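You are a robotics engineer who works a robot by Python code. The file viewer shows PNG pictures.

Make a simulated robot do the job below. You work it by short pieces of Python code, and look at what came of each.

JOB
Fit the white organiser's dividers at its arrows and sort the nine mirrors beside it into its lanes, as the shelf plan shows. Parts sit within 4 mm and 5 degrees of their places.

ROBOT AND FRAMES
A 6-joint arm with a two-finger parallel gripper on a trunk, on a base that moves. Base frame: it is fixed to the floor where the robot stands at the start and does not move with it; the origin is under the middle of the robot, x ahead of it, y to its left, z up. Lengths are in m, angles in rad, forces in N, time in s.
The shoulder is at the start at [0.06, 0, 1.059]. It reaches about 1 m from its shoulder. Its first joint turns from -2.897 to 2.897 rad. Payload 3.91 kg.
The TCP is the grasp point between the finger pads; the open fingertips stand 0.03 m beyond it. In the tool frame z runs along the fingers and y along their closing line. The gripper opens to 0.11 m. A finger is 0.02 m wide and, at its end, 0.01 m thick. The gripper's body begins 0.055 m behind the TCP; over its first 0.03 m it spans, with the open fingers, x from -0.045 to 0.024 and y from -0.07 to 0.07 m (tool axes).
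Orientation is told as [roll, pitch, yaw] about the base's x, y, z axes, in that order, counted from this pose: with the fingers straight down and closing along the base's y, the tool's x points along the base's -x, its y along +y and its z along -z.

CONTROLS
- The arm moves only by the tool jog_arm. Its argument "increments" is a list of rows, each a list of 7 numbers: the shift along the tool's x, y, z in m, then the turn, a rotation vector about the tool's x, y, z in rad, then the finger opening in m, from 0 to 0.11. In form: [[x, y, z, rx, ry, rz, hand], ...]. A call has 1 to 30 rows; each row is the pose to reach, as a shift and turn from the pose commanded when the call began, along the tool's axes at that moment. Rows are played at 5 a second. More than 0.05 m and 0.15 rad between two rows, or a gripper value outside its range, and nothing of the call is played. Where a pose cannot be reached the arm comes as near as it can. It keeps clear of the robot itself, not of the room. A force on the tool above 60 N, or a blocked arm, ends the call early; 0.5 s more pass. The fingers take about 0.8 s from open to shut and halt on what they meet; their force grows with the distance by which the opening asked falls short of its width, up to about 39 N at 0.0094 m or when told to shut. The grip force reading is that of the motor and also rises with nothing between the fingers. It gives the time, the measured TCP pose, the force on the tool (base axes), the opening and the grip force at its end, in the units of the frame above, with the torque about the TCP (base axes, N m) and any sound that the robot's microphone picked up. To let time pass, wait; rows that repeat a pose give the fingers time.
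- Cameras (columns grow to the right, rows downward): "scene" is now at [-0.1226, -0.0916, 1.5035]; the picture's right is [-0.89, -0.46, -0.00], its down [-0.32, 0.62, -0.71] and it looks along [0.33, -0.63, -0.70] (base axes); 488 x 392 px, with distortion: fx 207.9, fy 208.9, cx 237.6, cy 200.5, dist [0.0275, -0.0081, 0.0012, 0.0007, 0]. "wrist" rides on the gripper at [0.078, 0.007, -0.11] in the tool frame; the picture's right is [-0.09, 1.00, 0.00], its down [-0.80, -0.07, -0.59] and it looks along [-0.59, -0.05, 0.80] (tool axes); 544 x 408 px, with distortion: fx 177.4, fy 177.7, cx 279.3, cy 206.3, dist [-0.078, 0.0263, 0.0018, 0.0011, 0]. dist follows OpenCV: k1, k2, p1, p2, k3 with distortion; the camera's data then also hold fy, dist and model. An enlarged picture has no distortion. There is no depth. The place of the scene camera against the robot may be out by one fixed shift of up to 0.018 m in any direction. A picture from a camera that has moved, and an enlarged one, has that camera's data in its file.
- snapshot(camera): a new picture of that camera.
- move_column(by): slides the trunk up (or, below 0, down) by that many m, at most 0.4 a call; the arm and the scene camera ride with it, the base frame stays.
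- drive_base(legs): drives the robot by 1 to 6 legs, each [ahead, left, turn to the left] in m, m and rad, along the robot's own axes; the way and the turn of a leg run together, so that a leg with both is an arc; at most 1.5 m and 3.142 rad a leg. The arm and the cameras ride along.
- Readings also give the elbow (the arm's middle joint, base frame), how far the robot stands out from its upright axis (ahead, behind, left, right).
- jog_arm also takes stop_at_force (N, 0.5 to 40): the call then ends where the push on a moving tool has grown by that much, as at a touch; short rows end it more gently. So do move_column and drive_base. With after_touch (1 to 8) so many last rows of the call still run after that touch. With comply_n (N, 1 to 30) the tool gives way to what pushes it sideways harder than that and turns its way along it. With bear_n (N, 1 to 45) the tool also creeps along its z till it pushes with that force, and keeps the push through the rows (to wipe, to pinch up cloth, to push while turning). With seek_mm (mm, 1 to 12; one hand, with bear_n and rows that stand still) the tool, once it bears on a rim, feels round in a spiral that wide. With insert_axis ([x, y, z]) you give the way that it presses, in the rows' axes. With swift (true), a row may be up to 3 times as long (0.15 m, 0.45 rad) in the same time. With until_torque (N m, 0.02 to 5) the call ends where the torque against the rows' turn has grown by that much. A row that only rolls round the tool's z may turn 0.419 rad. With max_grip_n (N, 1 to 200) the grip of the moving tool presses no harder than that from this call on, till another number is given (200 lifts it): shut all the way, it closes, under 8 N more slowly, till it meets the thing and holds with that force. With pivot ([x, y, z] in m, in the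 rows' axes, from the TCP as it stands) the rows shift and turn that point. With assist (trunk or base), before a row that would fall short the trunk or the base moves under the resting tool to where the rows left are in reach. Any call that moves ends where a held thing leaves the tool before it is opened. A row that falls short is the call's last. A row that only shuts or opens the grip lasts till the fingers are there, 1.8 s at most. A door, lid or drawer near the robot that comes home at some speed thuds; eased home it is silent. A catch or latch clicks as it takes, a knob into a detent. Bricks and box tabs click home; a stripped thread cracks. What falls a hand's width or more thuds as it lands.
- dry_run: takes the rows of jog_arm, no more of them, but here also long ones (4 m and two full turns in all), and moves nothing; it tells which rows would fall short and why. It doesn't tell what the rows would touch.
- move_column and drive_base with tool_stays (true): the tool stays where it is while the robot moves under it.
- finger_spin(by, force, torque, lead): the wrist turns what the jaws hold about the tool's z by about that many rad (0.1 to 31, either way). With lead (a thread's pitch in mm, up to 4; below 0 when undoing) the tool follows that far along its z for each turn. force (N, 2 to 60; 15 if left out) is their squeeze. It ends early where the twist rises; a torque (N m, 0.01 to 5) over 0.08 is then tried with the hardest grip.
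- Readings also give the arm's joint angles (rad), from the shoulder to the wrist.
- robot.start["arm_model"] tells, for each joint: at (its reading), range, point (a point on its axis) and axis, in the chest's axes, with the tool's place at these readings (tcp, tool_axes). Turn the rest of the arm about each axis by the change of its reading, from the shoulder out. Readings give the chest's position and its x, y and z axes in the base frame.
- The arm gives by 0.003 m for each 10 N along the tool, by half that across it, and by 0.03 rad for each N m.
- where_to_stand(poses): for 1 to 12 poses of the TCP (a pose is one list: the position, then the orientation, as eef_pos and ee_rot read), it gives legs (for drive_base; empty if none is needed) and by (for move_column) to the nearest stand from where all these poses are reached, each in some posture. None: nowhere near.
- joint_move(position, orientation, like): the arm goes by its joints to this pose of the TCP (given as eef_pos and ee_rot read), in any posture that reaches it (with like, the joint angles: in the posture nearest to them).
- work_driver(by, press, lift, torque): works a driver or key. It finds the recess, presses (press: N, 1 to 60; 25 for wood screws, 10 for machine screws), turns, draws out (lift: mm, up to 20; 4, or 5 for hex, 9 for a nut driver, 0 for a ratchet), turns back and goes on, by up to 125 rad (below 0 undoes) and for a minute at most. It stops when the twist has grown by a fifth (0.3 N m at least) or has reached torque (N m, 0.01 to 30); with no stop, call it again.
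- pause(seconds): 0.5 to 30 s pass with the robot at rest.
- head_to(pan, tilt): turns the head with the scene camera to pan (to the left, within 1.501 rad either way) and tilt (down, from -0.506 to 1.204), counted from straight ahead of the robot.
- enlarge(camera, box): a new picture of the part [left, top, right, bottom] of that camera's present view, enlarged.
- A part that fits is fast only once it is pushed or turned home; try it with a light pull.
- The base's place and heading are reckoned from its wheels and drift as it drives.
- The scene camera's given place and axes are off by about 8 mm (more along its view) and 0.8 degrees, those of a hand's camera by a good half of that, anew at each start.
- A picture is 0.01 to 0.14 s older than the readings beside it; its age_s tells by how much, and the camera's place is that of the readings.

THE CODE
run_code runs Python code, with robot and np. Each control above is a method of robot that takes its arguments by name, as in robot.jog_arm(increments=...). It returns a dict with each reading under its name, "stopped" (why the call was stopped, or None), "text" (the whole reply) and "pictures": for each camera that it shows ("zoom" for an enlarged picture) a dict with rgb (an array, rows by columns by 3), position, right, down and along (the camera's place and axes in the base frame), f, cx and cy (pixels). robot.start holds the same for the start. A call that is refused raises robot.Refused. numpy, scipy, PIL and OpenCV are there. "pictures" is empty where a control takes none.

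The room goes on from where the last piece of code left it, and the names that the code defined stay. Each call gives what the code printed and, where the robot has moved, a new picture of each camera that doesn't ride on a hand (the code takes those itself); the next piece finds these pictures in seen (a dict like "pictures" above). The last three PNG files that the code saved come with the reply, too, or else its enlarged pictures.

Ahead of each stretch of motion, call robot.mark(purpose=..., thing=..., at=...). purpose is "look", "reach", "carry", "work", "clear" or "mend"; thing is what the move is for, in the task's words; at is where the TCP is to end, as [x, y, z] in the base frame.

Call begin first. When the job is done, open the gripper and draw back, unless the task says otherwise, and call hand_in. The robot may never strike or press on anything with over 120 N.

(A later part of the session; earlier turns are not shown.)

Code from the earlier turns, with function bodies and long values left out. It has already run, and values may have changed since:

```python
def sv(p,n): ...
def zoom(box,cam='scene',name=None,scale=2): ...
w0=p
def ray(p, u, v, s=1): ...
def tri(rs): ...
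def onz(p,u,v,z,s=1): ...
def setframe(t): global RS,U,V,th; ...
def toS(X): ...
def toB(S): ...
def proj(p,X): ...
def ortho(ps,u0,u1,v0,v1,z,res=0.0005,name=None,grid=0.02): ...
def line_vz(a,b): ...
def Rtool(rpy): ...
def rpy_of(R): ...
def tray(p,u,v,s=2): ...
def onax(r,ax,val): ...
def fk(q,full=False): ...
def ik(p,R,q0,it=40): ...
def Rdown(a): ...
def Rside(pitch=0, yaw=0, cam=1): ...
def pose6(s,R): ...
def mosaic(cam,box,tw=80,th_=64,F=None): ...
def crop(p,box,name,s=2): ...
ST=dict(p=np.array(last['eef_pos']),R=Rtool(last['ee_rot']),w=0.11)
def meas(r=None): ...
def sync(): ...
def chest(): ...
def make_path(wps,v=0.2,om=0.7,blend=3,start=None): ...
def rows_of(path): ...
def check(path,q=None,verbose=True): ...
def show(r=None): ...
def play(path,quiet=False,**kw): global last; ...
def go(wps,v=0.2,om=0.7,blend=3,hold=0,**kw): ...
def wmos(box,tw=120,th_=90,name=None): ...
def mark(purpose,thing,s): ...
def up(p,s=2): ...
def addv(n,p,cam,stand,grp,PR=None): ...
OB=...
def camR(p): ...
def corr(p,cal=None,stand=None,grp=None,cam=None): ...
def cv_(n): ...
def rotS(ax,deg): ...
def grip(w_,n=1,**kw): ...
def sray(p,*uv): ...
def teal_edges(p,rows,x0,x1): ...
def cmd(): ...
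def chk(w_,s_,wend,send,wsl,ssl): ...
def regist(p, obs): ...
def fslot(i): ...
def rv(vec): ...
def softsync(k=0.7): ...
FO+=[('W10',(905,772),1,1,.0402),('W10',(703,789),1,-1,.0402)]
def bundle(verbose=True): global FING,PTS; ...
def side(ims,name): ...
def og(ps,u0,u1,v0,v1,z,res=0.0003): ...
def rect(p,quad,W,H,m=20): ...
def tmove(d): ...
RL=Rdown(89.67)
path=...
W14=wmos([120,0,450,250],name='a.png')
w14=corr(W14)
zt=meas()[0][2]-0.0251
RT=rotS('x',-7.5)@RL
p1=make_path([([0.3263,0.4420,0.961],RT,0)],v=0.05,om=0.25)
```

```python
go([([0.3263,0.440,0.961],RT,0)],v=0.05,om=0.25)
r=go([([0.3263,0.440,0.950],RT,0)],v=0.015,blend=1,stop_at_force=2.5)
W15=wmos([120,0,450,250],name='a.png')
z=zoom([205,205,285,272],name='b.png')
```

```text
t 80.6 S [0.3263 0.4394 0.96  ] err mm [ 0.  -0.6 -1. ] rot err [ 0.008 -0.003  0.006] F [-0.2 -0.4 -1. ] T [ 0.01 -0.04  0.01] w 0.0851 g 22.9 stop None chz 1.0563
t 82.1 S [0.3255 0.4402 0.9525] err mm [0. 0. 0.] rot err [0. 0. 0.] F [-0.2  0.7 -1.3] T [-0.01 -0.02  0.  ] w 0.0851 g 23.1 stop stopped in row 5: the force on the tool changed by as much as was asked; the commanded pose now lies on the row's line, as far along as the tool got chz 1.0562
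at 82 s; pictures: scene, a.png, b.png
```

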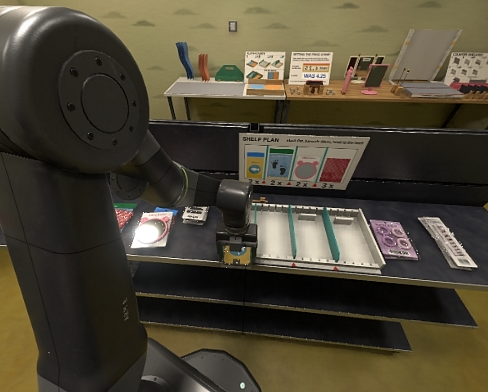

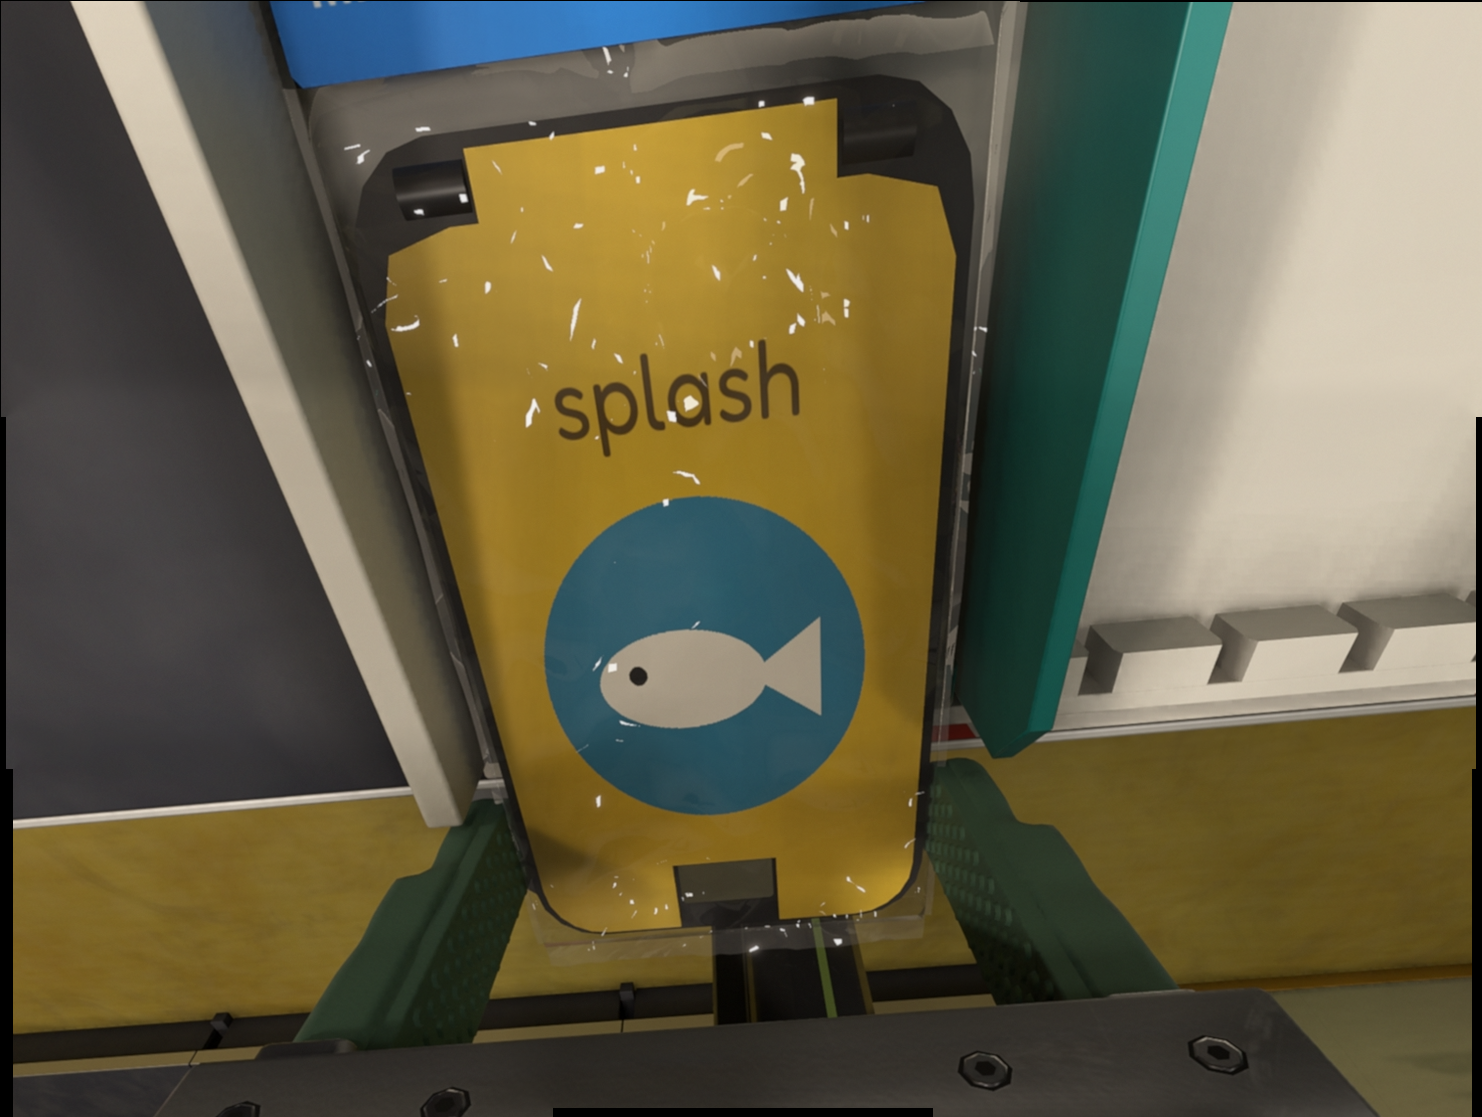

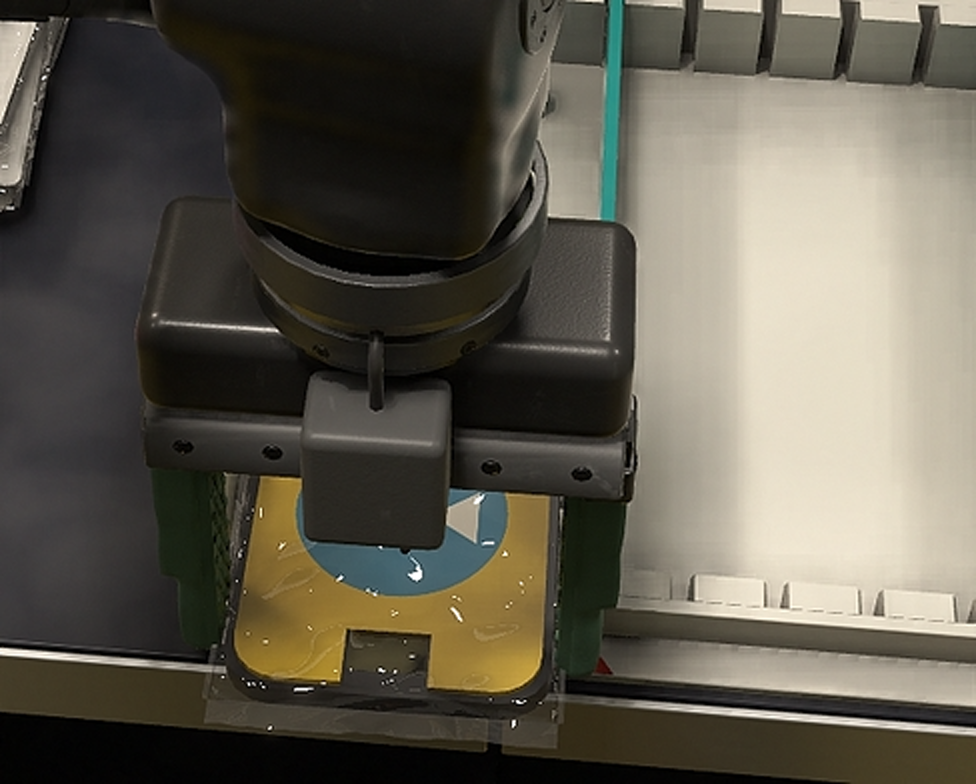

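```python
c0=cmd();mark('work','splash mirror',[0.3263,0.4565,0.9495])
go([(None,None,0.102),(c0+[0,-0.004,0],None,0.102,0.012),([0.326,0.389,0.950],RL,0.102),(None,None,0.035)],v=0.08,blend=1,hold=1)
W15=wmos([120,0,450,250],name='a.png')
z=zoom([205,205,285,272],name='b.png')
```

```text
t 87.8 S [0.3262 0.3915 0.9514] err mm [0.2 2.5 1.4] rot err [-0.008  0.005 -0.003] F [1.4 0.5 1.6] T [0.   0.01 0.01] w 0.0361 g 0.0 stop None chz 1.0563
at 88 s; pictures: scene, a.png, b.png
```

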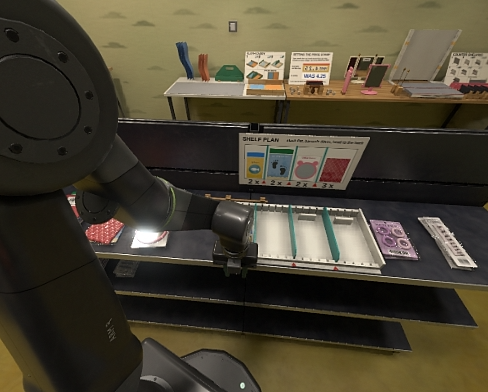

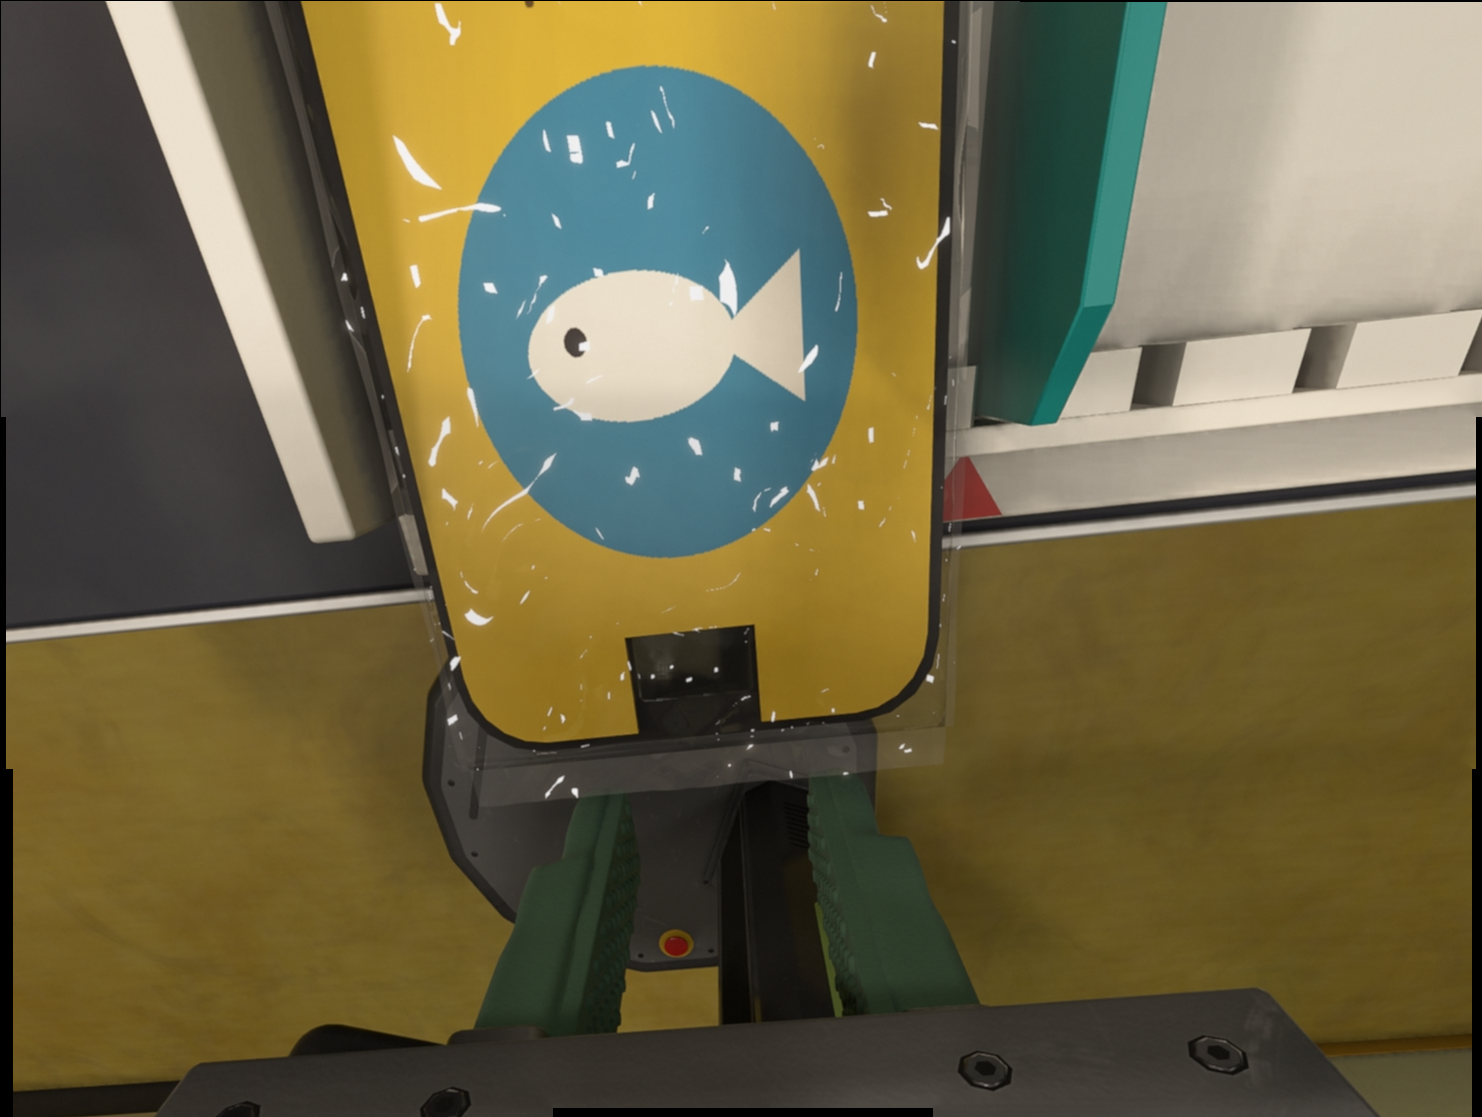

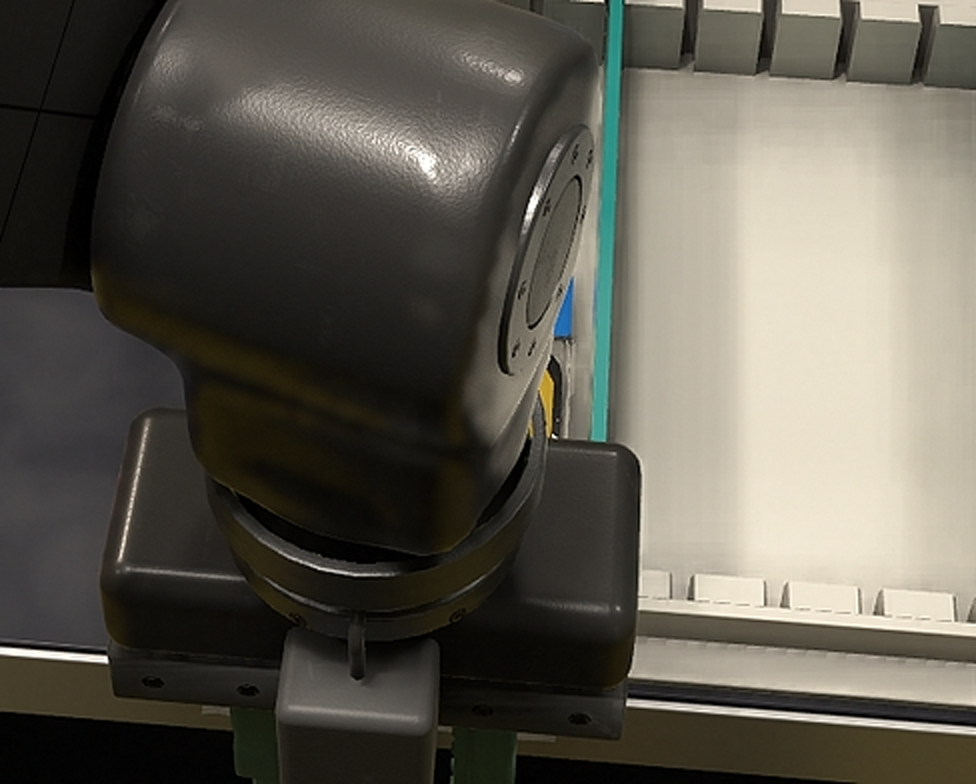

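```python
go([([0.3262,0.435,0.949],RL,0.035)],v=0.05,blend=1)
r=go([([0.3263,0.4555,0.9485],RL,0.035)],v=0.025,blend=1,stop_at_force=3)
print([l for l in r['text'].split('\n') if 'sound' in l or 'hear' in l])
W15=wmos([120,0,450,250],name='a.png')
```

```text
t 89.4 S [0.3274 0.4363 0.9501] err mm [1.2 1.3 1.1] rot err [-0.01   0.005 -0.003] F [ 0.1 -0.8 -0.5] T [ 0.03 -0.04  0.01] w 0.0361 g 0.0 stop None chz 1.0563
t 90.8 S [0.3264 0.4566 0.9492] err mm [0.1 1.1 0.7] rot err [-0.01   0.005 -0.003] F [-0.1  0.6 -0.4] T [-0.02  0.03  0.01] w 0.0361 g 0.1 stop None chz 1.0562
[]
at 91 s; pictures: scene, a.png
```

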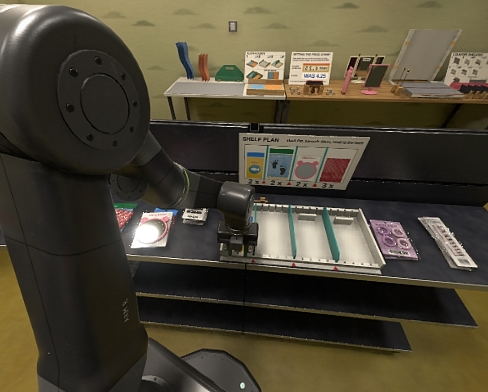

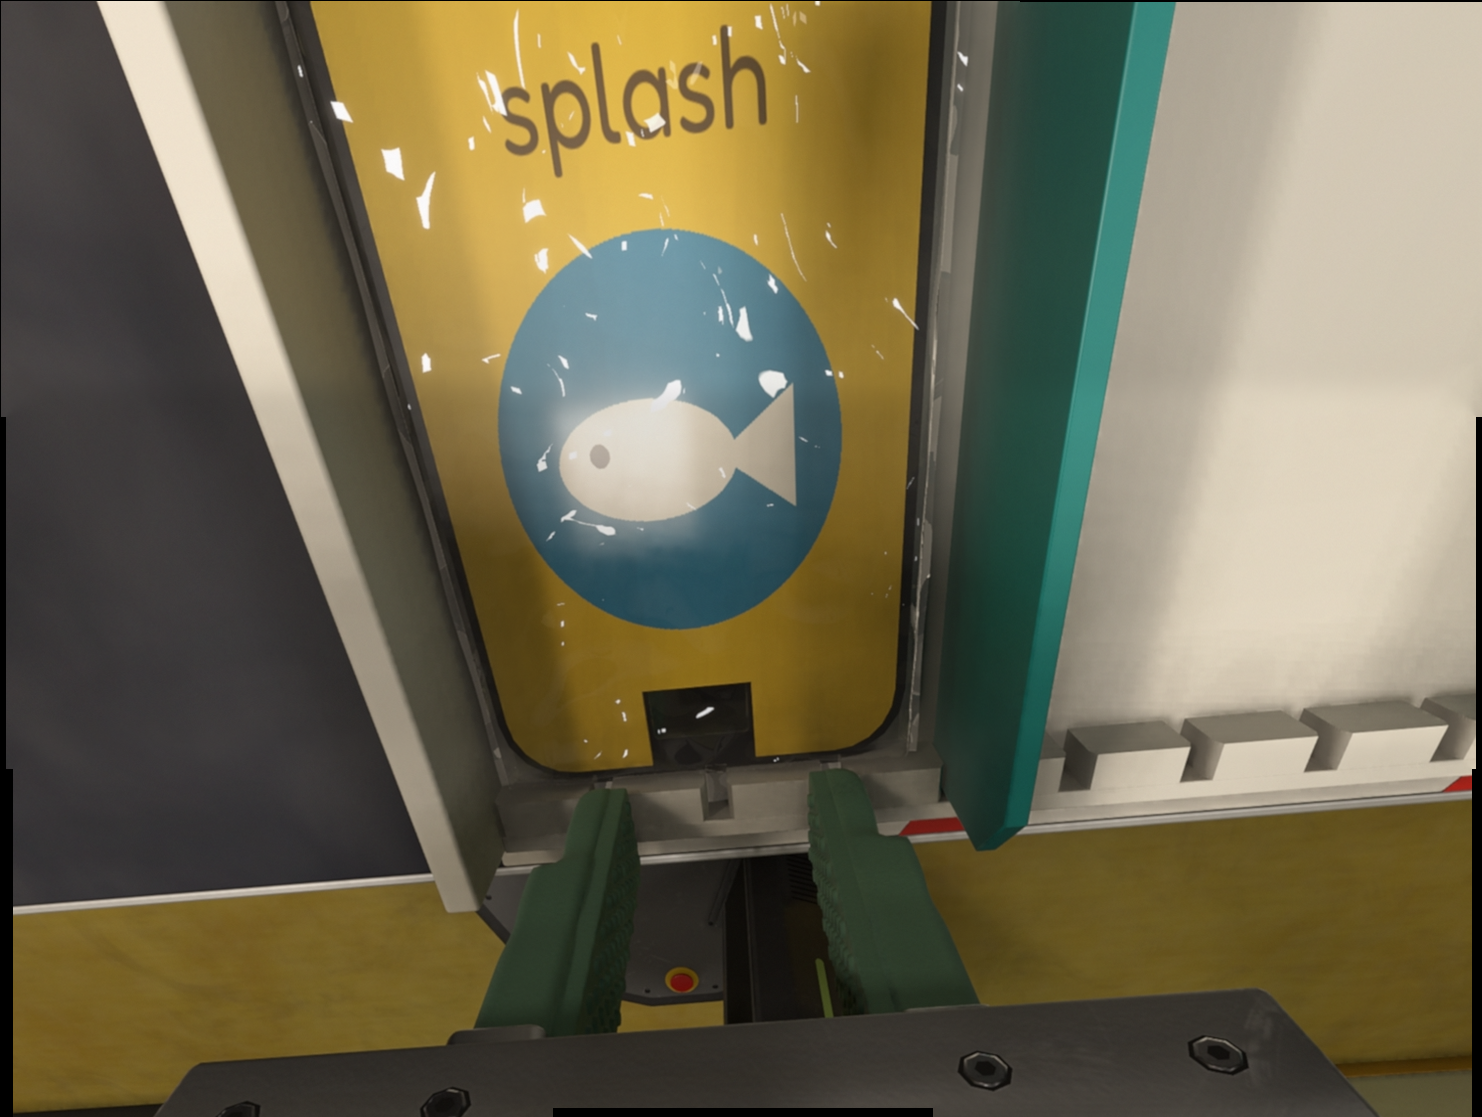

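```python
w15=corr(W15)
print([toS(onz(w15,*uv,0.9105)) for uv in [(653,765),(756,756),(310,3),(932,2)]],toS(onz(w15,479,910,0.9374)),toS(onz(w15,1093,757,0.9164)))
c,C=chest();print('shoulder',toS(c+C@[0.06,0,0]))
def ikS(s,R,sh,q0):
    cc=toB([sh[0],sh[1],1.058])-C@[0.06,0,0]
    return ik(C.T@(toB(s)-cc),C.T@R,q0,100)
for sh in [(0.17,-0.10),(0.17,-0.14)]:
  for cam in (1,-1):
    print(sh,cam)
    q0=np.array([1.17,1.0,0,1.9,0,-1.3,cam*1.57])
    q0,e=ikS([0.17,0.42,0.92],Rside(0,0,cam),sh,q0);print(q0.round(2),e)
    for nm,s,pi_,ya in [('A drag',[-0.30,0.54,0.965],25,3),('A2 drag',[-0.30,0.56,0.96],30,3),('A pinch',[-0.30,0.42,0.92],0,3),('B drag',[-0.15,0.52,0.95],25,-10),('B pinch',[-0.17,0.37,0.915],0,-10),('C drag',[0.03,0.49,0.965],25,8),('C pre',[0.04,0.37,0.905],0,0),('L1',[0.327,0.37,0.925],5,0),('L4',[0.69,0.38,0.925],7,0),('L4 hi',[0.69,0.42,0.98],0,0)]:
        q,e=ikS(s,Rside(pi_,ya,cam),sh,q0);print('  ',nm,q.round(2),round(e,4))
```

```text
[array([0.3122, 0.4641, 0.9105]), array([0.3344, 0.464 , 0.9105]), array([0.2837, 0.5737, 0.9105]), array([0.3639, 0.5661, 0.9105])] [0.2763 0.4483 0.9374] [0.4032 0.4599 0.9164]
shoulder [0.1575 0.0737 1.0562]
(0.17, -0.1) 1
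[ 0.98  1.15  0.    1.99  0.2  -1.57 -1.57] 3.7358305312306346e-07
   A drag [ 0.41  1.1   0.    0.87  1.77 -0.66 -3.  ] 0.0108
   A2 drag [ 0.46  1.12  0.    0.79  1.99 -0.63 -3.  ] 0.0787
   A pinch [ 0.16  1.22  0.    1.16  1.11 -1.17 -2.24] 0.0
   B drag [ 0.51  0.99  0.    1.19  1.58 -0.75 -2.71] 0.0
   B pinch [ 0.19  1.15  0.    1.45  1.22 -1.37 -2.08] 0.0
   C drag [ 0.77  0.81  0.    1.72  0.48 -0.56 -1.87] 0.0
   C pre [ 0.55  1.19  0.    1.96  0.63 -1.57 -1.57] 0.0
   L1 [ 1.52  1.09  0.    2.12 -0.33 -1.56 -1.6 ] 0.0001
   L4 [ 2.22  1.23  0.    1.35 -1.17 -1.19 -1.05] 0.0
   L4 hi [ 2.16  1.2   0.    1.29 -1.08 -1.22 -1.  ] 0.0
(0.17, -0.1) -1
[ 0.98  1.15  0.    1.99  0.2  -1.57  1.57] 4.4101715207187583e-07
   A drag [ 0.41  1.1   0.    0.87  1.77 -0.66  0.1 ] 0.0
   A2 drag [ 0.46  1.12  0.    0.79  1.99 -0.63 -0.12] 0.0
   A pinch [ 0.16  1.22  0.    1.16  1.11 -1.17  0.9 ] 0.0
   B drag [ 0.51  0.99  0.    1.19  1.58 -0.75  0.44] 0.0
   B pinch [ 0.19  1.15  0.    1.45  1.22 -1.37  1.06] 0.0
   C drag [ 0.77  0.81  0.    1.72  0.48 -0.56  1.27] 0.0
   C pre [ 0.55  1.19  0.    1.96  0.63 -1.57  1.57] 0.0
   L1 [ 1.52  1.09  0.    2.12 -0.33 -1.56  1.55] 0.0001
   L4 [ 2.22  1.23  0.    1.35 -1.17 -1.19  2.09] 0.0
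   L4 hi [ 2.16  1.2   0.    1.29 -1.08 -1.22  2.14] 0.0
(0.17, -0.14) 1
[ 1.    1.13  0.    1.89  0.18 -1.45 -1.59] 5.374746588364547e-07
   A drag [ 0.46  1.16  0.    0.75  1.85 -0.63 -3.  ] 0.0481
   A2 drag [ 0.51  1.19  0.    0.66  2.08 -0.62 -3.  ] 0.12
   A pinch [ 0.22  1.24  0.    1.08  1.08 -1.11 -2.27] 0.0
   B drag [ 0.55  1.03  0.    1.08  1.63 -0.71 -2.81] 0.0
   B pinch [ 0.25  1.16  0.    1.38  1.18 -1.32 -2.12] 0.0
   C drag [ 0.81  0.85  0.    1.6   0.48 -0.48 -1.9 ] 0.0
   C pre [ 0.62  1.17  0.    1.87  0.57 -1.49 -1.63] 0.0
   L1 [ 1.47  1.08  0.    2.02 -0.29 -1.45 -1.56] 0.0
   L4 [ 2.16  1.26  0.    1.27 -1.14 -1.14 -1.01] 0.0
   L4 hi [ 2.1   1.23  0.    1.2  -1.05 -1.16 -0.97] 0.0001
(0.17, -0.14) -1
[ 1.    1.13  0.    1.89  0.18 -1.45  1.55] 3.9493832353304166e-07
   A drag [ 0.46  1.16  0.    0.75  1.85 -0.63 -0.02] 0.0
   A2 drag [ 0.51  1.19  0.    0.66  2.08 -0.62 -0.26] 0.0
   A pinch [ 0.22  1.24  0.    1.08  1.08 -1.11  0.87] 0.0
   B drag [ 0.55  1.03  0.    1.08  1.63 -0.71  0.34] 0.0
   B pinch [ 0.25  1.16  0.    1.38  1.18 -1.32  1.03] 0.0
   C drag [ 0.81  0.85  0.    1.6   0.48 -0.48  1.24] 0.0
   C pre [ 0.62  1.17  0.    1.87  0.57 -1.49  1.52] 0.0
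   L1 [ 1.47  1.08  0.    2.02 -0.29 -1.45  1.58] 0.0
   L4 [ 2.16  1.26  0.    1.27 -1.14 -1.14  2.13] 0.0
   L4 hi [ 2.1   1.23  0.    1.2  -1.05 -1.16  2.17] 0.0001
at 91 s; pictures: none, as the robot has not moved
```

```python
ww=corr(w0,cam='wrist')
for uv in [(915,85),(890,415),(945,75),(905,428),(990,412),(865,425),(1060,583)]:
    print(uv,[toS(onz(ww,*uv,zz,2))[:2] for zz in (0,0.12,0.55,0.9)])
zw=robot.snapshot(camera='wrist')['pictures']['wrist'];sv(up(zw),'a.png')
```

```text
(915, 85) [array([-0.3875, -0.6295]), array([-0.3596, -0.5395]), array([-0.2596, -0.2169]), array([-0.1783,  0.0456])]
(890, 415) [array([-1.6685, -0.6186]), array([-1.521 , -0.5296]), array([-0.9924, -0.2107]), array([-0.5621,  0.0489])]
(945, 75) [array([-0.4048, -0.6935]), array([-0.3753, -0.5975]), array([-0.2696, -0.2535]), array([-0.1835,  0.0265])]
(905, 428) [array([-1.7963, -0.6907]), array([-1.6369, -0.595 ]), array([-1.0655, -0.2519]), array([-0.6004,  0.0273])]
(990, 412) [array([-1.8754, -1.0486]), array([-1.7086, -0.9194]), array([-1.1107, -0.4566]), array([-0.6241, -0.0799])]
(865, 425) [array([-1.6776, -0.5073]), array([-1.5293, -0.4287]), array([-0.9976, -0.147 ]), array([-0.5648,  0.0822])]
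(1060, 583) [array([-3.9964, -1.7551]), array([-3.6315, -1.56  ]), array([-2.3239, -0.8607]), array([-1.2596, -0.2916])]
at 91 s; pictures: a.png
```

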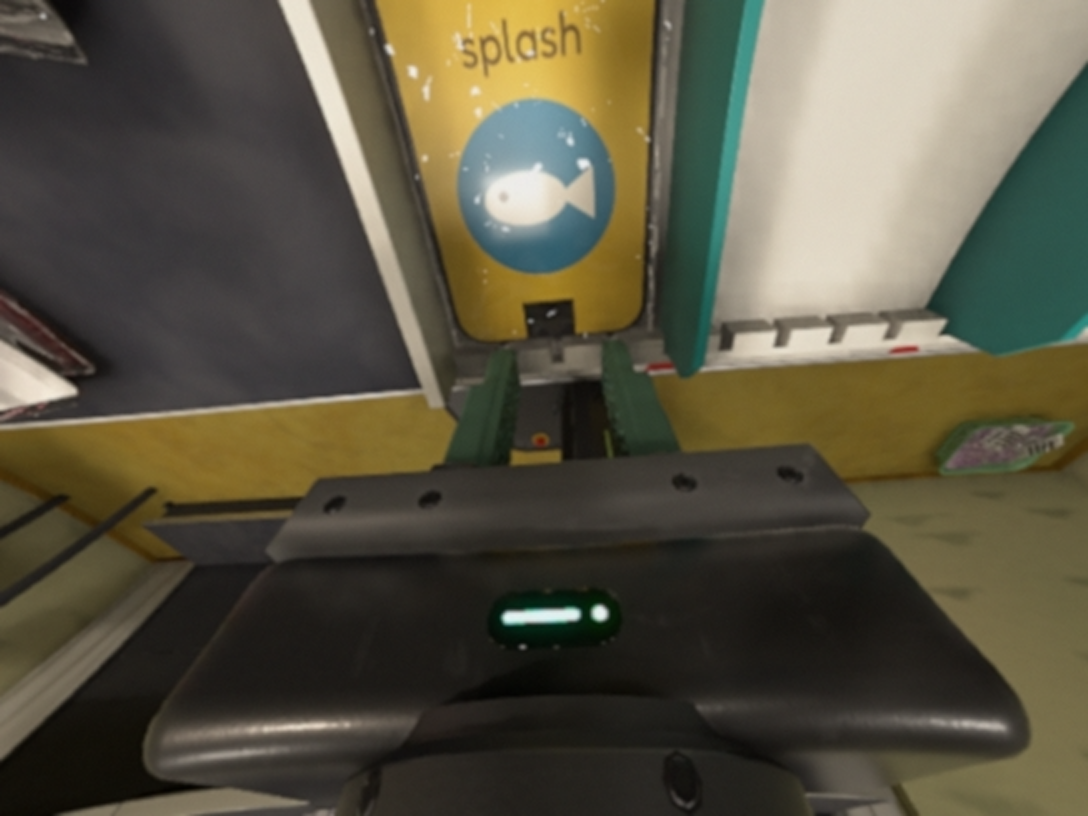

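```python
mark('clear','splash mirror',[0.326,0.44,0.99])
go([([0.326,0.44,0.99],RL,0.032)],v=0.12,blend=2,max_grip_n=200)
c,C=chest();dd=C.T@toB([0.0125,-0.204,0])
mark('reach','little bear mirror',[0.03,0.49,0.965])
last=robot.drive_base(legs=[[float(dd[0]),float(dd[1]),0.0]]);sync();show();print(last['joint angles'],last['robot x, y, heading'])
S20=mosaic('scene',[50,150,400,260]);sv(S20,'a.png');print(S20['rgb'].shape)
crop(S20,[0,0,1100,700],'a.png',1);crop(S20,[1000,0,2200,700],'b.png',1);
```

```text
t 91.9 S [0.325  0.4415 0.9925] err mm [-1.   1.5  2.5] rot err [-0.002  0.005 -0.002] F [0.3 0.2 0.3] T [-0.01  0.04 -0.02] w 0.0331 g 0.1 stop None chz 1.0562
t 93.8 S [0.3332 0.2349 0.9905] err mm [0. 0. 0.] rot err [0. 0. 0.] F [-0.3  0.  -0.4] T [-0.01 -0.02  0.03] w 0.0331 g 0.0 stop None chz 1.059
[1.45, 0.476, 0.0, 1.78, 0.007, 0.888, 2.876] [-0.2646, 0.0588, 0.003]
(675, 2128, 3)
at 94 s; pictures: scene, a.png, b.png
```

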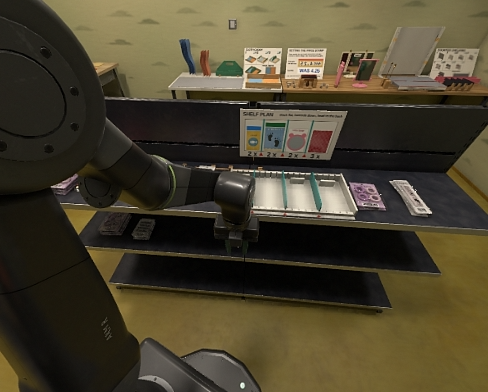

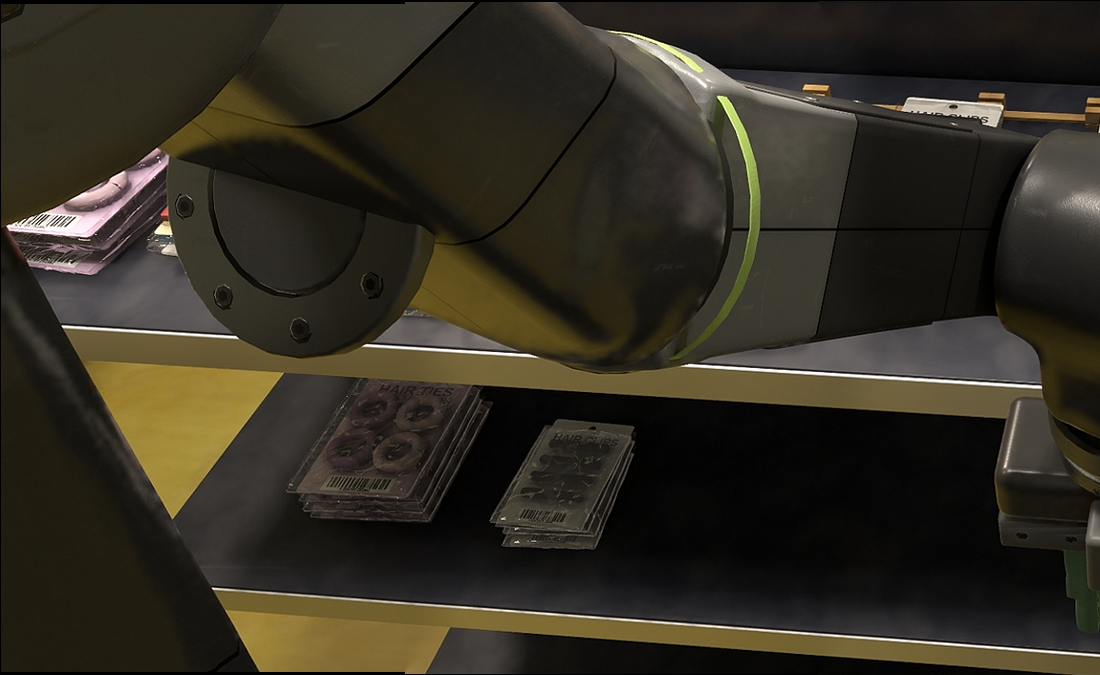

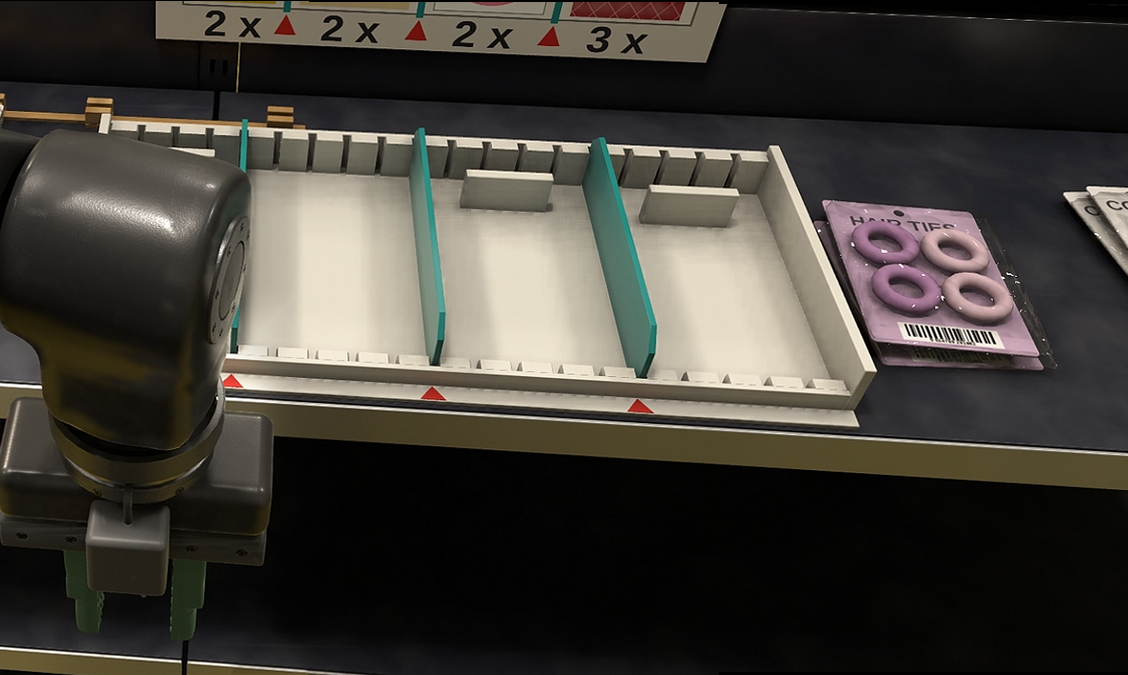

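```python
def drift(p,obs):
    for n,uv in obs.items():
        X=PTS[n];print(n,(toS(onz(p,*uv,X[2])-X)*1000).round(1))
s20=corr(crop(S20,[1000,0,2200,700],None,1))
drift(s20,{'a1R':(244,388),'a2L':(420,399),'a2R':(446,401),'a3L':(627,412),'a3R':(654,414),'lip FR':(859,425),'rwall TFO':(877,373),'org BL top':(102,114),'s3TFL':(467,175),'s4TFL':(651,191),'plan LL':(156,39)})
drift(corr(S20),{'clip hole':(953,106)})
def ikB(s,R,q0):
    c,C=chest();return ik(C.T@(toB(s)-c),C.T@R,q0,100)
def simjm(s,R,qg):
    c,C=chest();q1,e=ikB(s,R,qg);q0=np.array(last['joint angles']);print(q1.round(2),e)
    for t in np.linspace(0,1,7):
        p,RR=fk(q0+(q1-q0)*t);print(toS(c+C@p),toS(C@RR[:,2]).round(2))
    return q1
Rd=Rside(25,8.4,-1)
q1=simjm([0.035,0.46,1.005],Rd,[0.8,0.85,0,1.6,0.48,-0.5,1.24])
```

```text
a1R [ 0.2 -1.8  0. ]
a2L [-0.3 -1.6  0. ]
a2R [-0.5 -2.1  0. ]
a3L [-0.1 -1.8  0. ]
a3R [-0.2 -2.2  0. ]
lip FR [ 0.1 -1.3  0. ]
rwall TFO [-0.4 -3.1  0. ]
org BL top [-0.6 -1.6  0. ]
s3TFL [0.3 0.4 0. ]
s4TFL [-0.  -1.6  0. ]
plan LL [-0.5 -3.5  0. ]
clip hole [-1.  -0.2  0. ]
[ 0.79  0.71  0.    1.71  0.51 -0.46  1.21] 6.936528367868254e-05
[0.3357 0.2337 0.9921] [-0.01 -0.   -1.  ]
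[0.2914 0.2962 0.979 ] [-0.02  0.2  -0.98]
[0.2416 0.3506 0.9737] [-0.05  0.39 -0.92]
[0.1887 0.395  0.975 ] [-0.09  0.55 -0.83]
[0.1354 0.4284 0.9815] [-0.11  0.7  -0.71]
[0.0836 0.4501 0.992 ] [-0.13  0.81 -0.57]
[0.035 0.46  1.005] [-0.13  0.9  -0.42]
at 94 s; pictures: none, as the robot has not moved
```

```python
last=robot.joint_move(position=[float(x) for x in toB([0.035,0.46,1.005])],orientation=[float(x) for x in rpy_of(Rd)],like=[float(x) for x in q1])
ST['p']=toB([0.035,0.46,1.005]);ST['R']=Rd;show();print(last['joint angles'])
z=zoom([135,155,225,225],name='b.png')
W16=wmos([100,0,450,250],name='a.png')
z2=zoom([220,155,300,222],name='c.png')
```

```text
t 96.9 S [0.0349 0.4595 1.0042] err mm [-0.1 -0.5 -0.8] rot err [-0.003 -0.001  0.   ] F [0.1 0.6 0.3] T [-0.02  0.03 -0.05] w 0.0331 g 0.1 stop None chz 1.0579
[0.794, 0.709, 0.0, 1.716, 0.511, -0.457, 1.206]
at 97 s; pictures: scene, b.png, a.png, c.png
```

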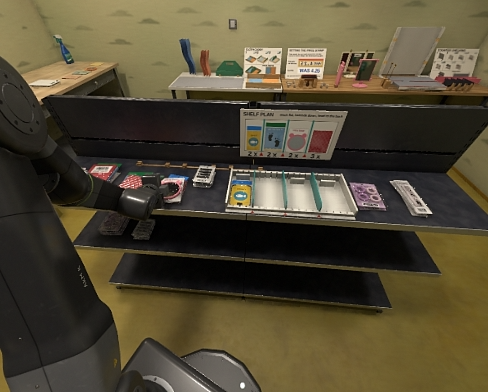

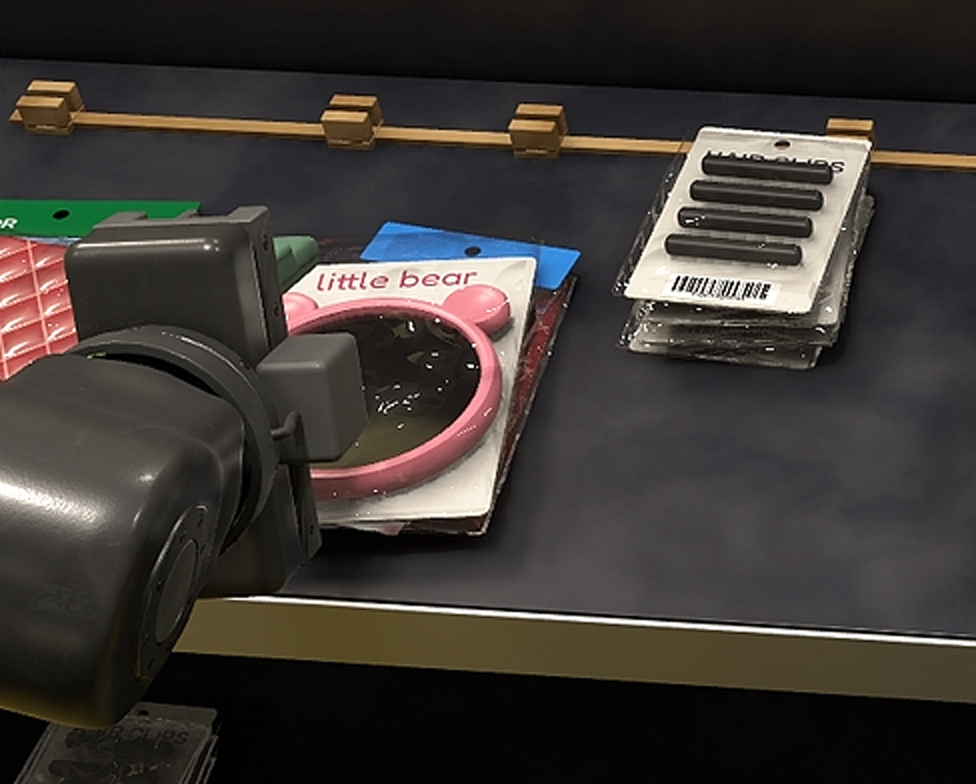

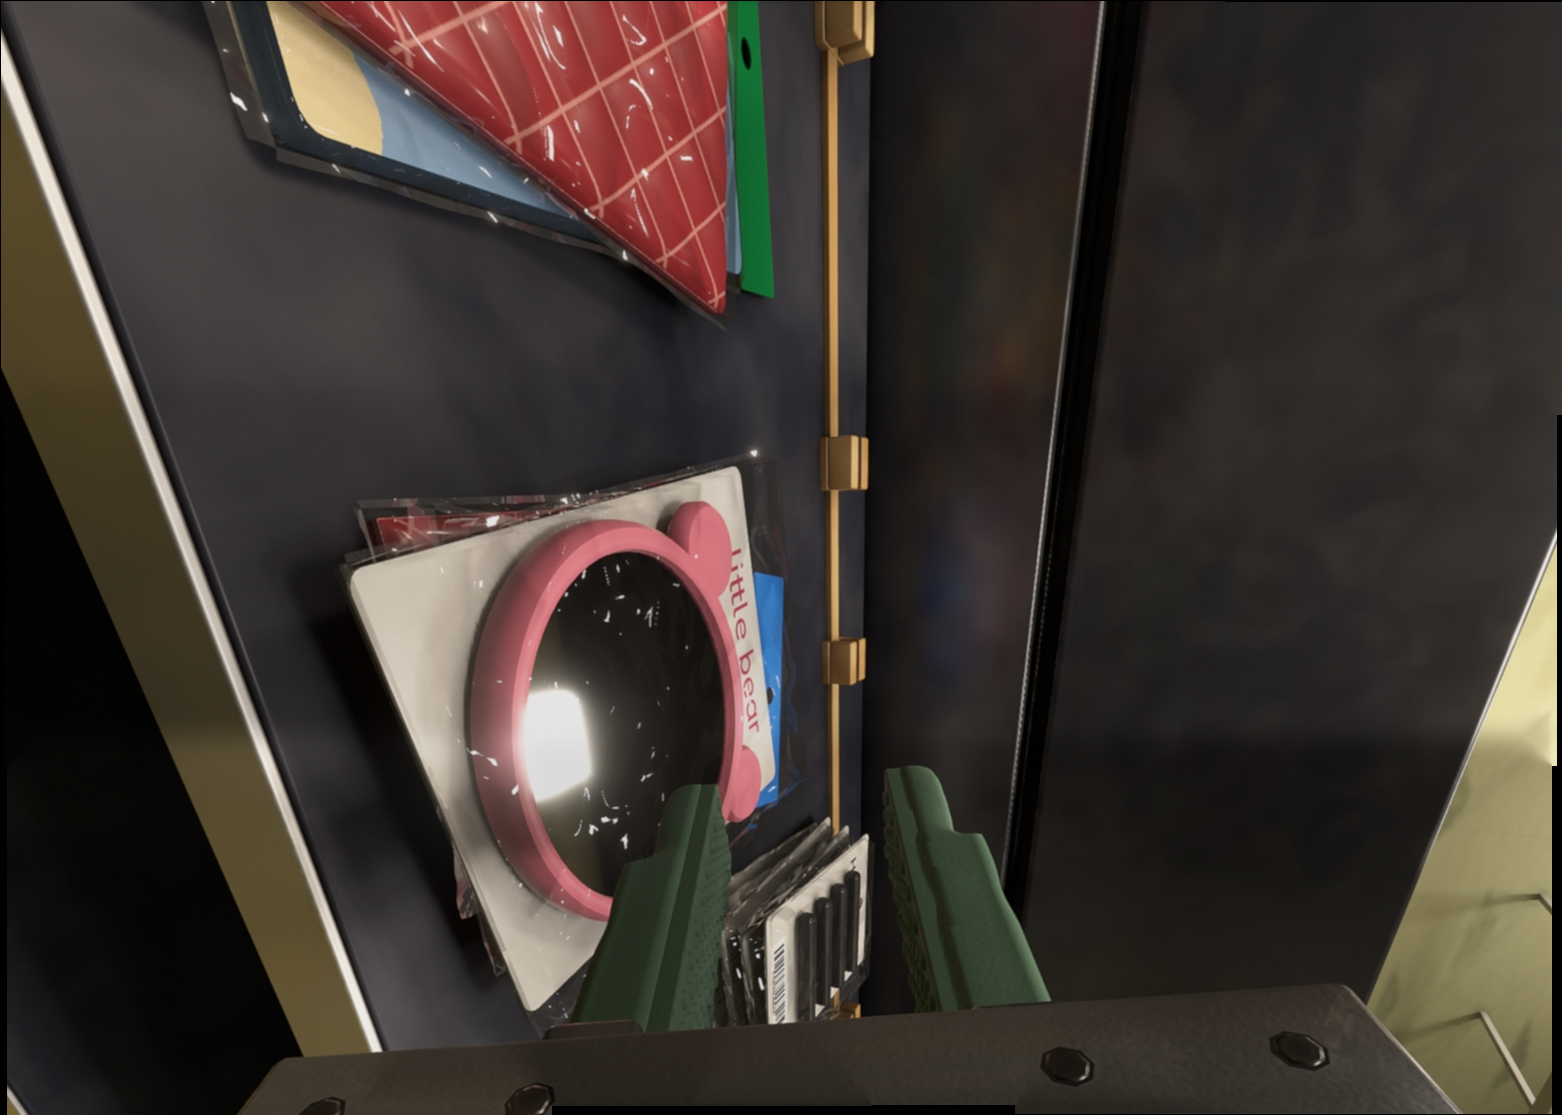

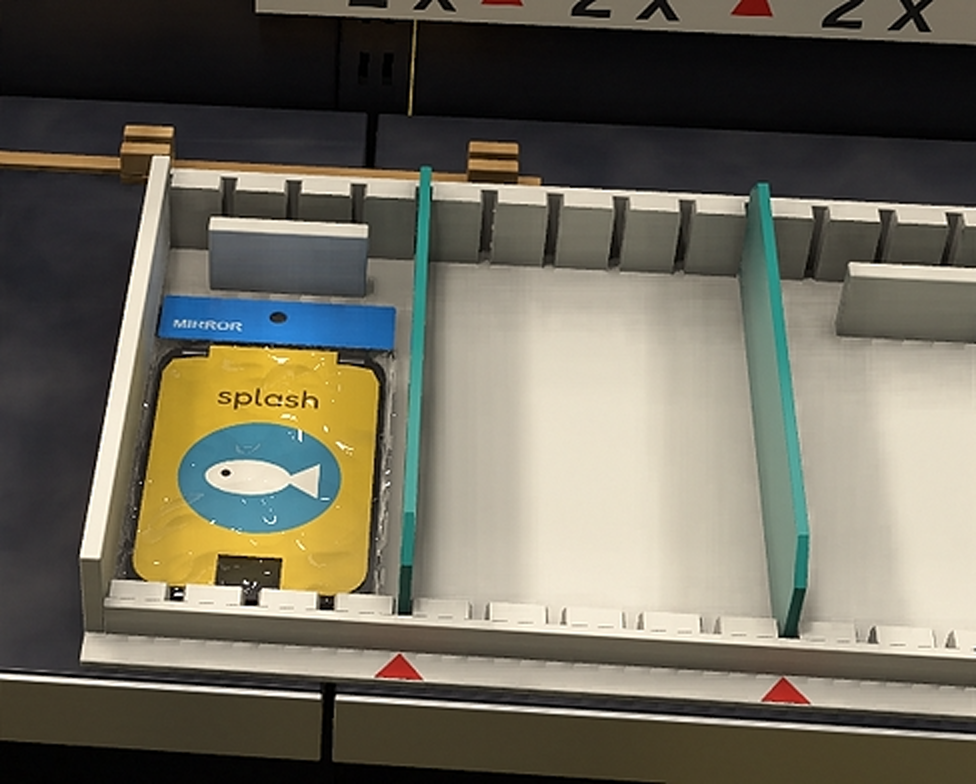

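```python
addv('W16',W16,'wrist',2,'w16');addv('s20',crop(S20,[1000,0,2200,700],None,1),'scene',2,'s20');addv('z21',up(z),'scene',2,'s21');addv('z22',up(z2),'scene',2,'s21')
for n,uv in {'a1R':(244,388),'a2L':(420,399),'a2R':(446,401),'a3L':(627,412),'a3R':(654,414),'lip FR':(859,425),'rwall TFO':(877,373),'org BL top':(102,114),'plan LL':(156,39)}.items():OB[n]['s20']=uv
for n,uv in {'bear fl':(348,572),'bear bl':(737,465),'bear fr':(527,1013),'beach hole':(746,52),'green r':(774,297),'blue cl':(784,576)}.items():OB[n]['W16']=uv
for n,uv in {'bear fr':(489,516),'blue hole':(473,251),'blue cl':(387,223),'clip hole':(782,144),'beach hole':(61,213)}.items():OB[n]['z21']=uv
for n,uv in {'lip FL':(80,661),'wall TFO':(81,559),'wall TFI':(100,560),'a1L':(377,677),'a1R':(423,680),'a2L':(762,701),'a2R':(812,705),'org BL top':(154,156),'stop1 TL':(210,230)}.items():OB[n]['z22']=uv
FO+=[('W16',(888,769),1,1,.0331),('W16',(716,784),1,-1,.0331)]
CUR=2;bundle()
```

```text
rms 0.6271320363750225 [(('spl hdr r', 'W1'), array([-2.2,  0.6])), (('div2 TL', 'W0'), array([2.5, 0.5]))]
{'wrist': array([-0.0018,  0.0019,  0.001 ,  0.005 ,  0.0039,  0.0037]), 'scene': array([-0.002 , -0.0126,  0.0176, -0.0077,  0.0032,  0.0056])} 
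 [-0.0002  0.0008 -0.0002] {0: array([-0.001 ,  0.    ,  0.0005]), 1: array([-0.0004,  0.0013,  0.0003])}
splash hole [-0.1347  0.4495  0.921 ]; eye [-0.1348  0.541   0.9252]; beach hole [-0.1517  0.6434  0.9029]; blue hole [0.0379 0.6205 0.9127]; blue cl [-0.0042  0.6375  0.9119]; bear bl [-0.0406  0.5972  0.9178]; bear fl [-0.0191  0.4487  0.9188]; bear fr [0.0895 0.4647 0.9173]; spl hdr l [-0.1772  0.4337  0.9209]; spl hdr r [-0.0897  0.4453  0.9207]; green r [-0.0947  0.6567  0.903 ]; div2 TL [0.0171 0.7128 0.951 ]; div1 TR [-0.0224  0.7129  0.951 ]; div1 TL [-0.2082  0.7162  0.9483]; clip hole [0.1584 0.6817 0.9295]; plan LL [0.3058 0.7623 0.9457]; div3 TL [0.2413 0.7098 0.9544]; div2 TR [0.2035 0.7159 0.9472]; org BL top [0.2726 0.67   0.9382]; stop1 TL [0.2971 0.6337 0.932 ]; lip FL [0.2712 0.4394 0.9022]; arrow1 [0.3758 0.4484 0.9055]; arrow2 [0.5018 0.4496 0.9034]; arrow3 [0.6281 0.45   0.9022]; lip FR [0.7553 0.437  0.9049]; wall TFO [0.2714 0.4512 0.9382]; wall TFI [0.2775 0.4512 0.9383]; a1L [0.3682 0.4391 0.9033]; a1R [0.3843 0.439  0.9035]; a2L [0.4934 0.4383 0.9037]; a2R [0.5094 0.4382 0.9037]; s3TFL [0.5349 0.6258 0.9311]; s3TFR [0.5941 0.6239 0.9334]; s3BFL [0.5354 0.6245 0.9042]; s3BFR [0.5948 0.6241 0.9044]; s4TFL [0.6594 0.6163 0.9339]; s4BFL [0.6609 0.6172 0.9038]; f1 [0.3009 0.4551 0.9167]; f2 [0.3261 0.4548 0.9171]; f3 [0.3512 0.4547 0.9173]; f5 [0.4011 0.4545 0.9171]; f6 [0.4262 0.4543 0.9171]; dtop [0.3751 0.4694 1.0095]; dend [0.375  0.4575 0.9982]; a3L [0.6183 0.4377 0.9039]; a3R [0.6346 0.4377 0.9038]; rwall TFO [0.7558 0.4488 0.9401]; rwall TFI [0.75   0.4489 0.9403]
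at 97 s; pictures: none, as the robot has not moved
```

```python
def tcp_for(s,R,off): return np.array(s,float)-toS(R@np.array(off,float))
def lowtip(w_,cam=-1): return [0,cam*(w_/2+0.0095),0.028]
def pad(w_,cam=-1): return [0,cam*w_/2,0.03]      # tip edge of the lower pad
def where(off): p,R=meas();return toS(p+R@np.array(off))
def dirv(yaw): a=np.radians(yaw);return np.array([-np.sin(a),np.cos(a),0])
WO=0.033
pp=np.array([0.0272,0.5111,0.929])
mark('reach','little bear mirror',tcp_for(pp,Rd,lowtip(WO)))
go([(tcp_for(pp+[0,0,0.025],Rd,lowtip(WO)),Rd,0.032),(tcp_for(pp+[0,0,0.008],Rd,lowtip(WO)),Rd,0.032)],v=0.1,blend=2)
r=go([(tcp_for(pp+[0,0,-0.006],Rd,lowtip(WO)),Rd,0.032)],v=0.015,blend=1,stop_at_force=2.5)
print(where(lowtip(WO)))
W17=wmos([150,40,390,250],name='a.png');z=zoom([135,165,205,222],name='b.png')
```

```text
t 98.0 S [0.0288 0.4973 0.9732] err mm [-0.5  0.5  0.8] rot err [-0.003 -0.001  0.   ] F [-0.   0.2  0.7] T [-0.03 -0.01 -0.02] w 0.0331 g 0.1 stop None chz 1.0579
t 99.2 S [0.0281 0.4975 0.9691] err mm [0. 0. 0.] rot err [0. 0. 0.] F [ 0.5 -0.1  0. ] T [ 0.02  0.04 -0.02] w 0.0332 g 0.0 stop stopped in row 3: the force on the tool changed by as much as was asked; the commanded pose now lies on the row's line, as far along as the tool got chz 1.0578
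[0.026  0.5116 0.9337]
at 99 s; pictures: scene, a.png, b.png
```

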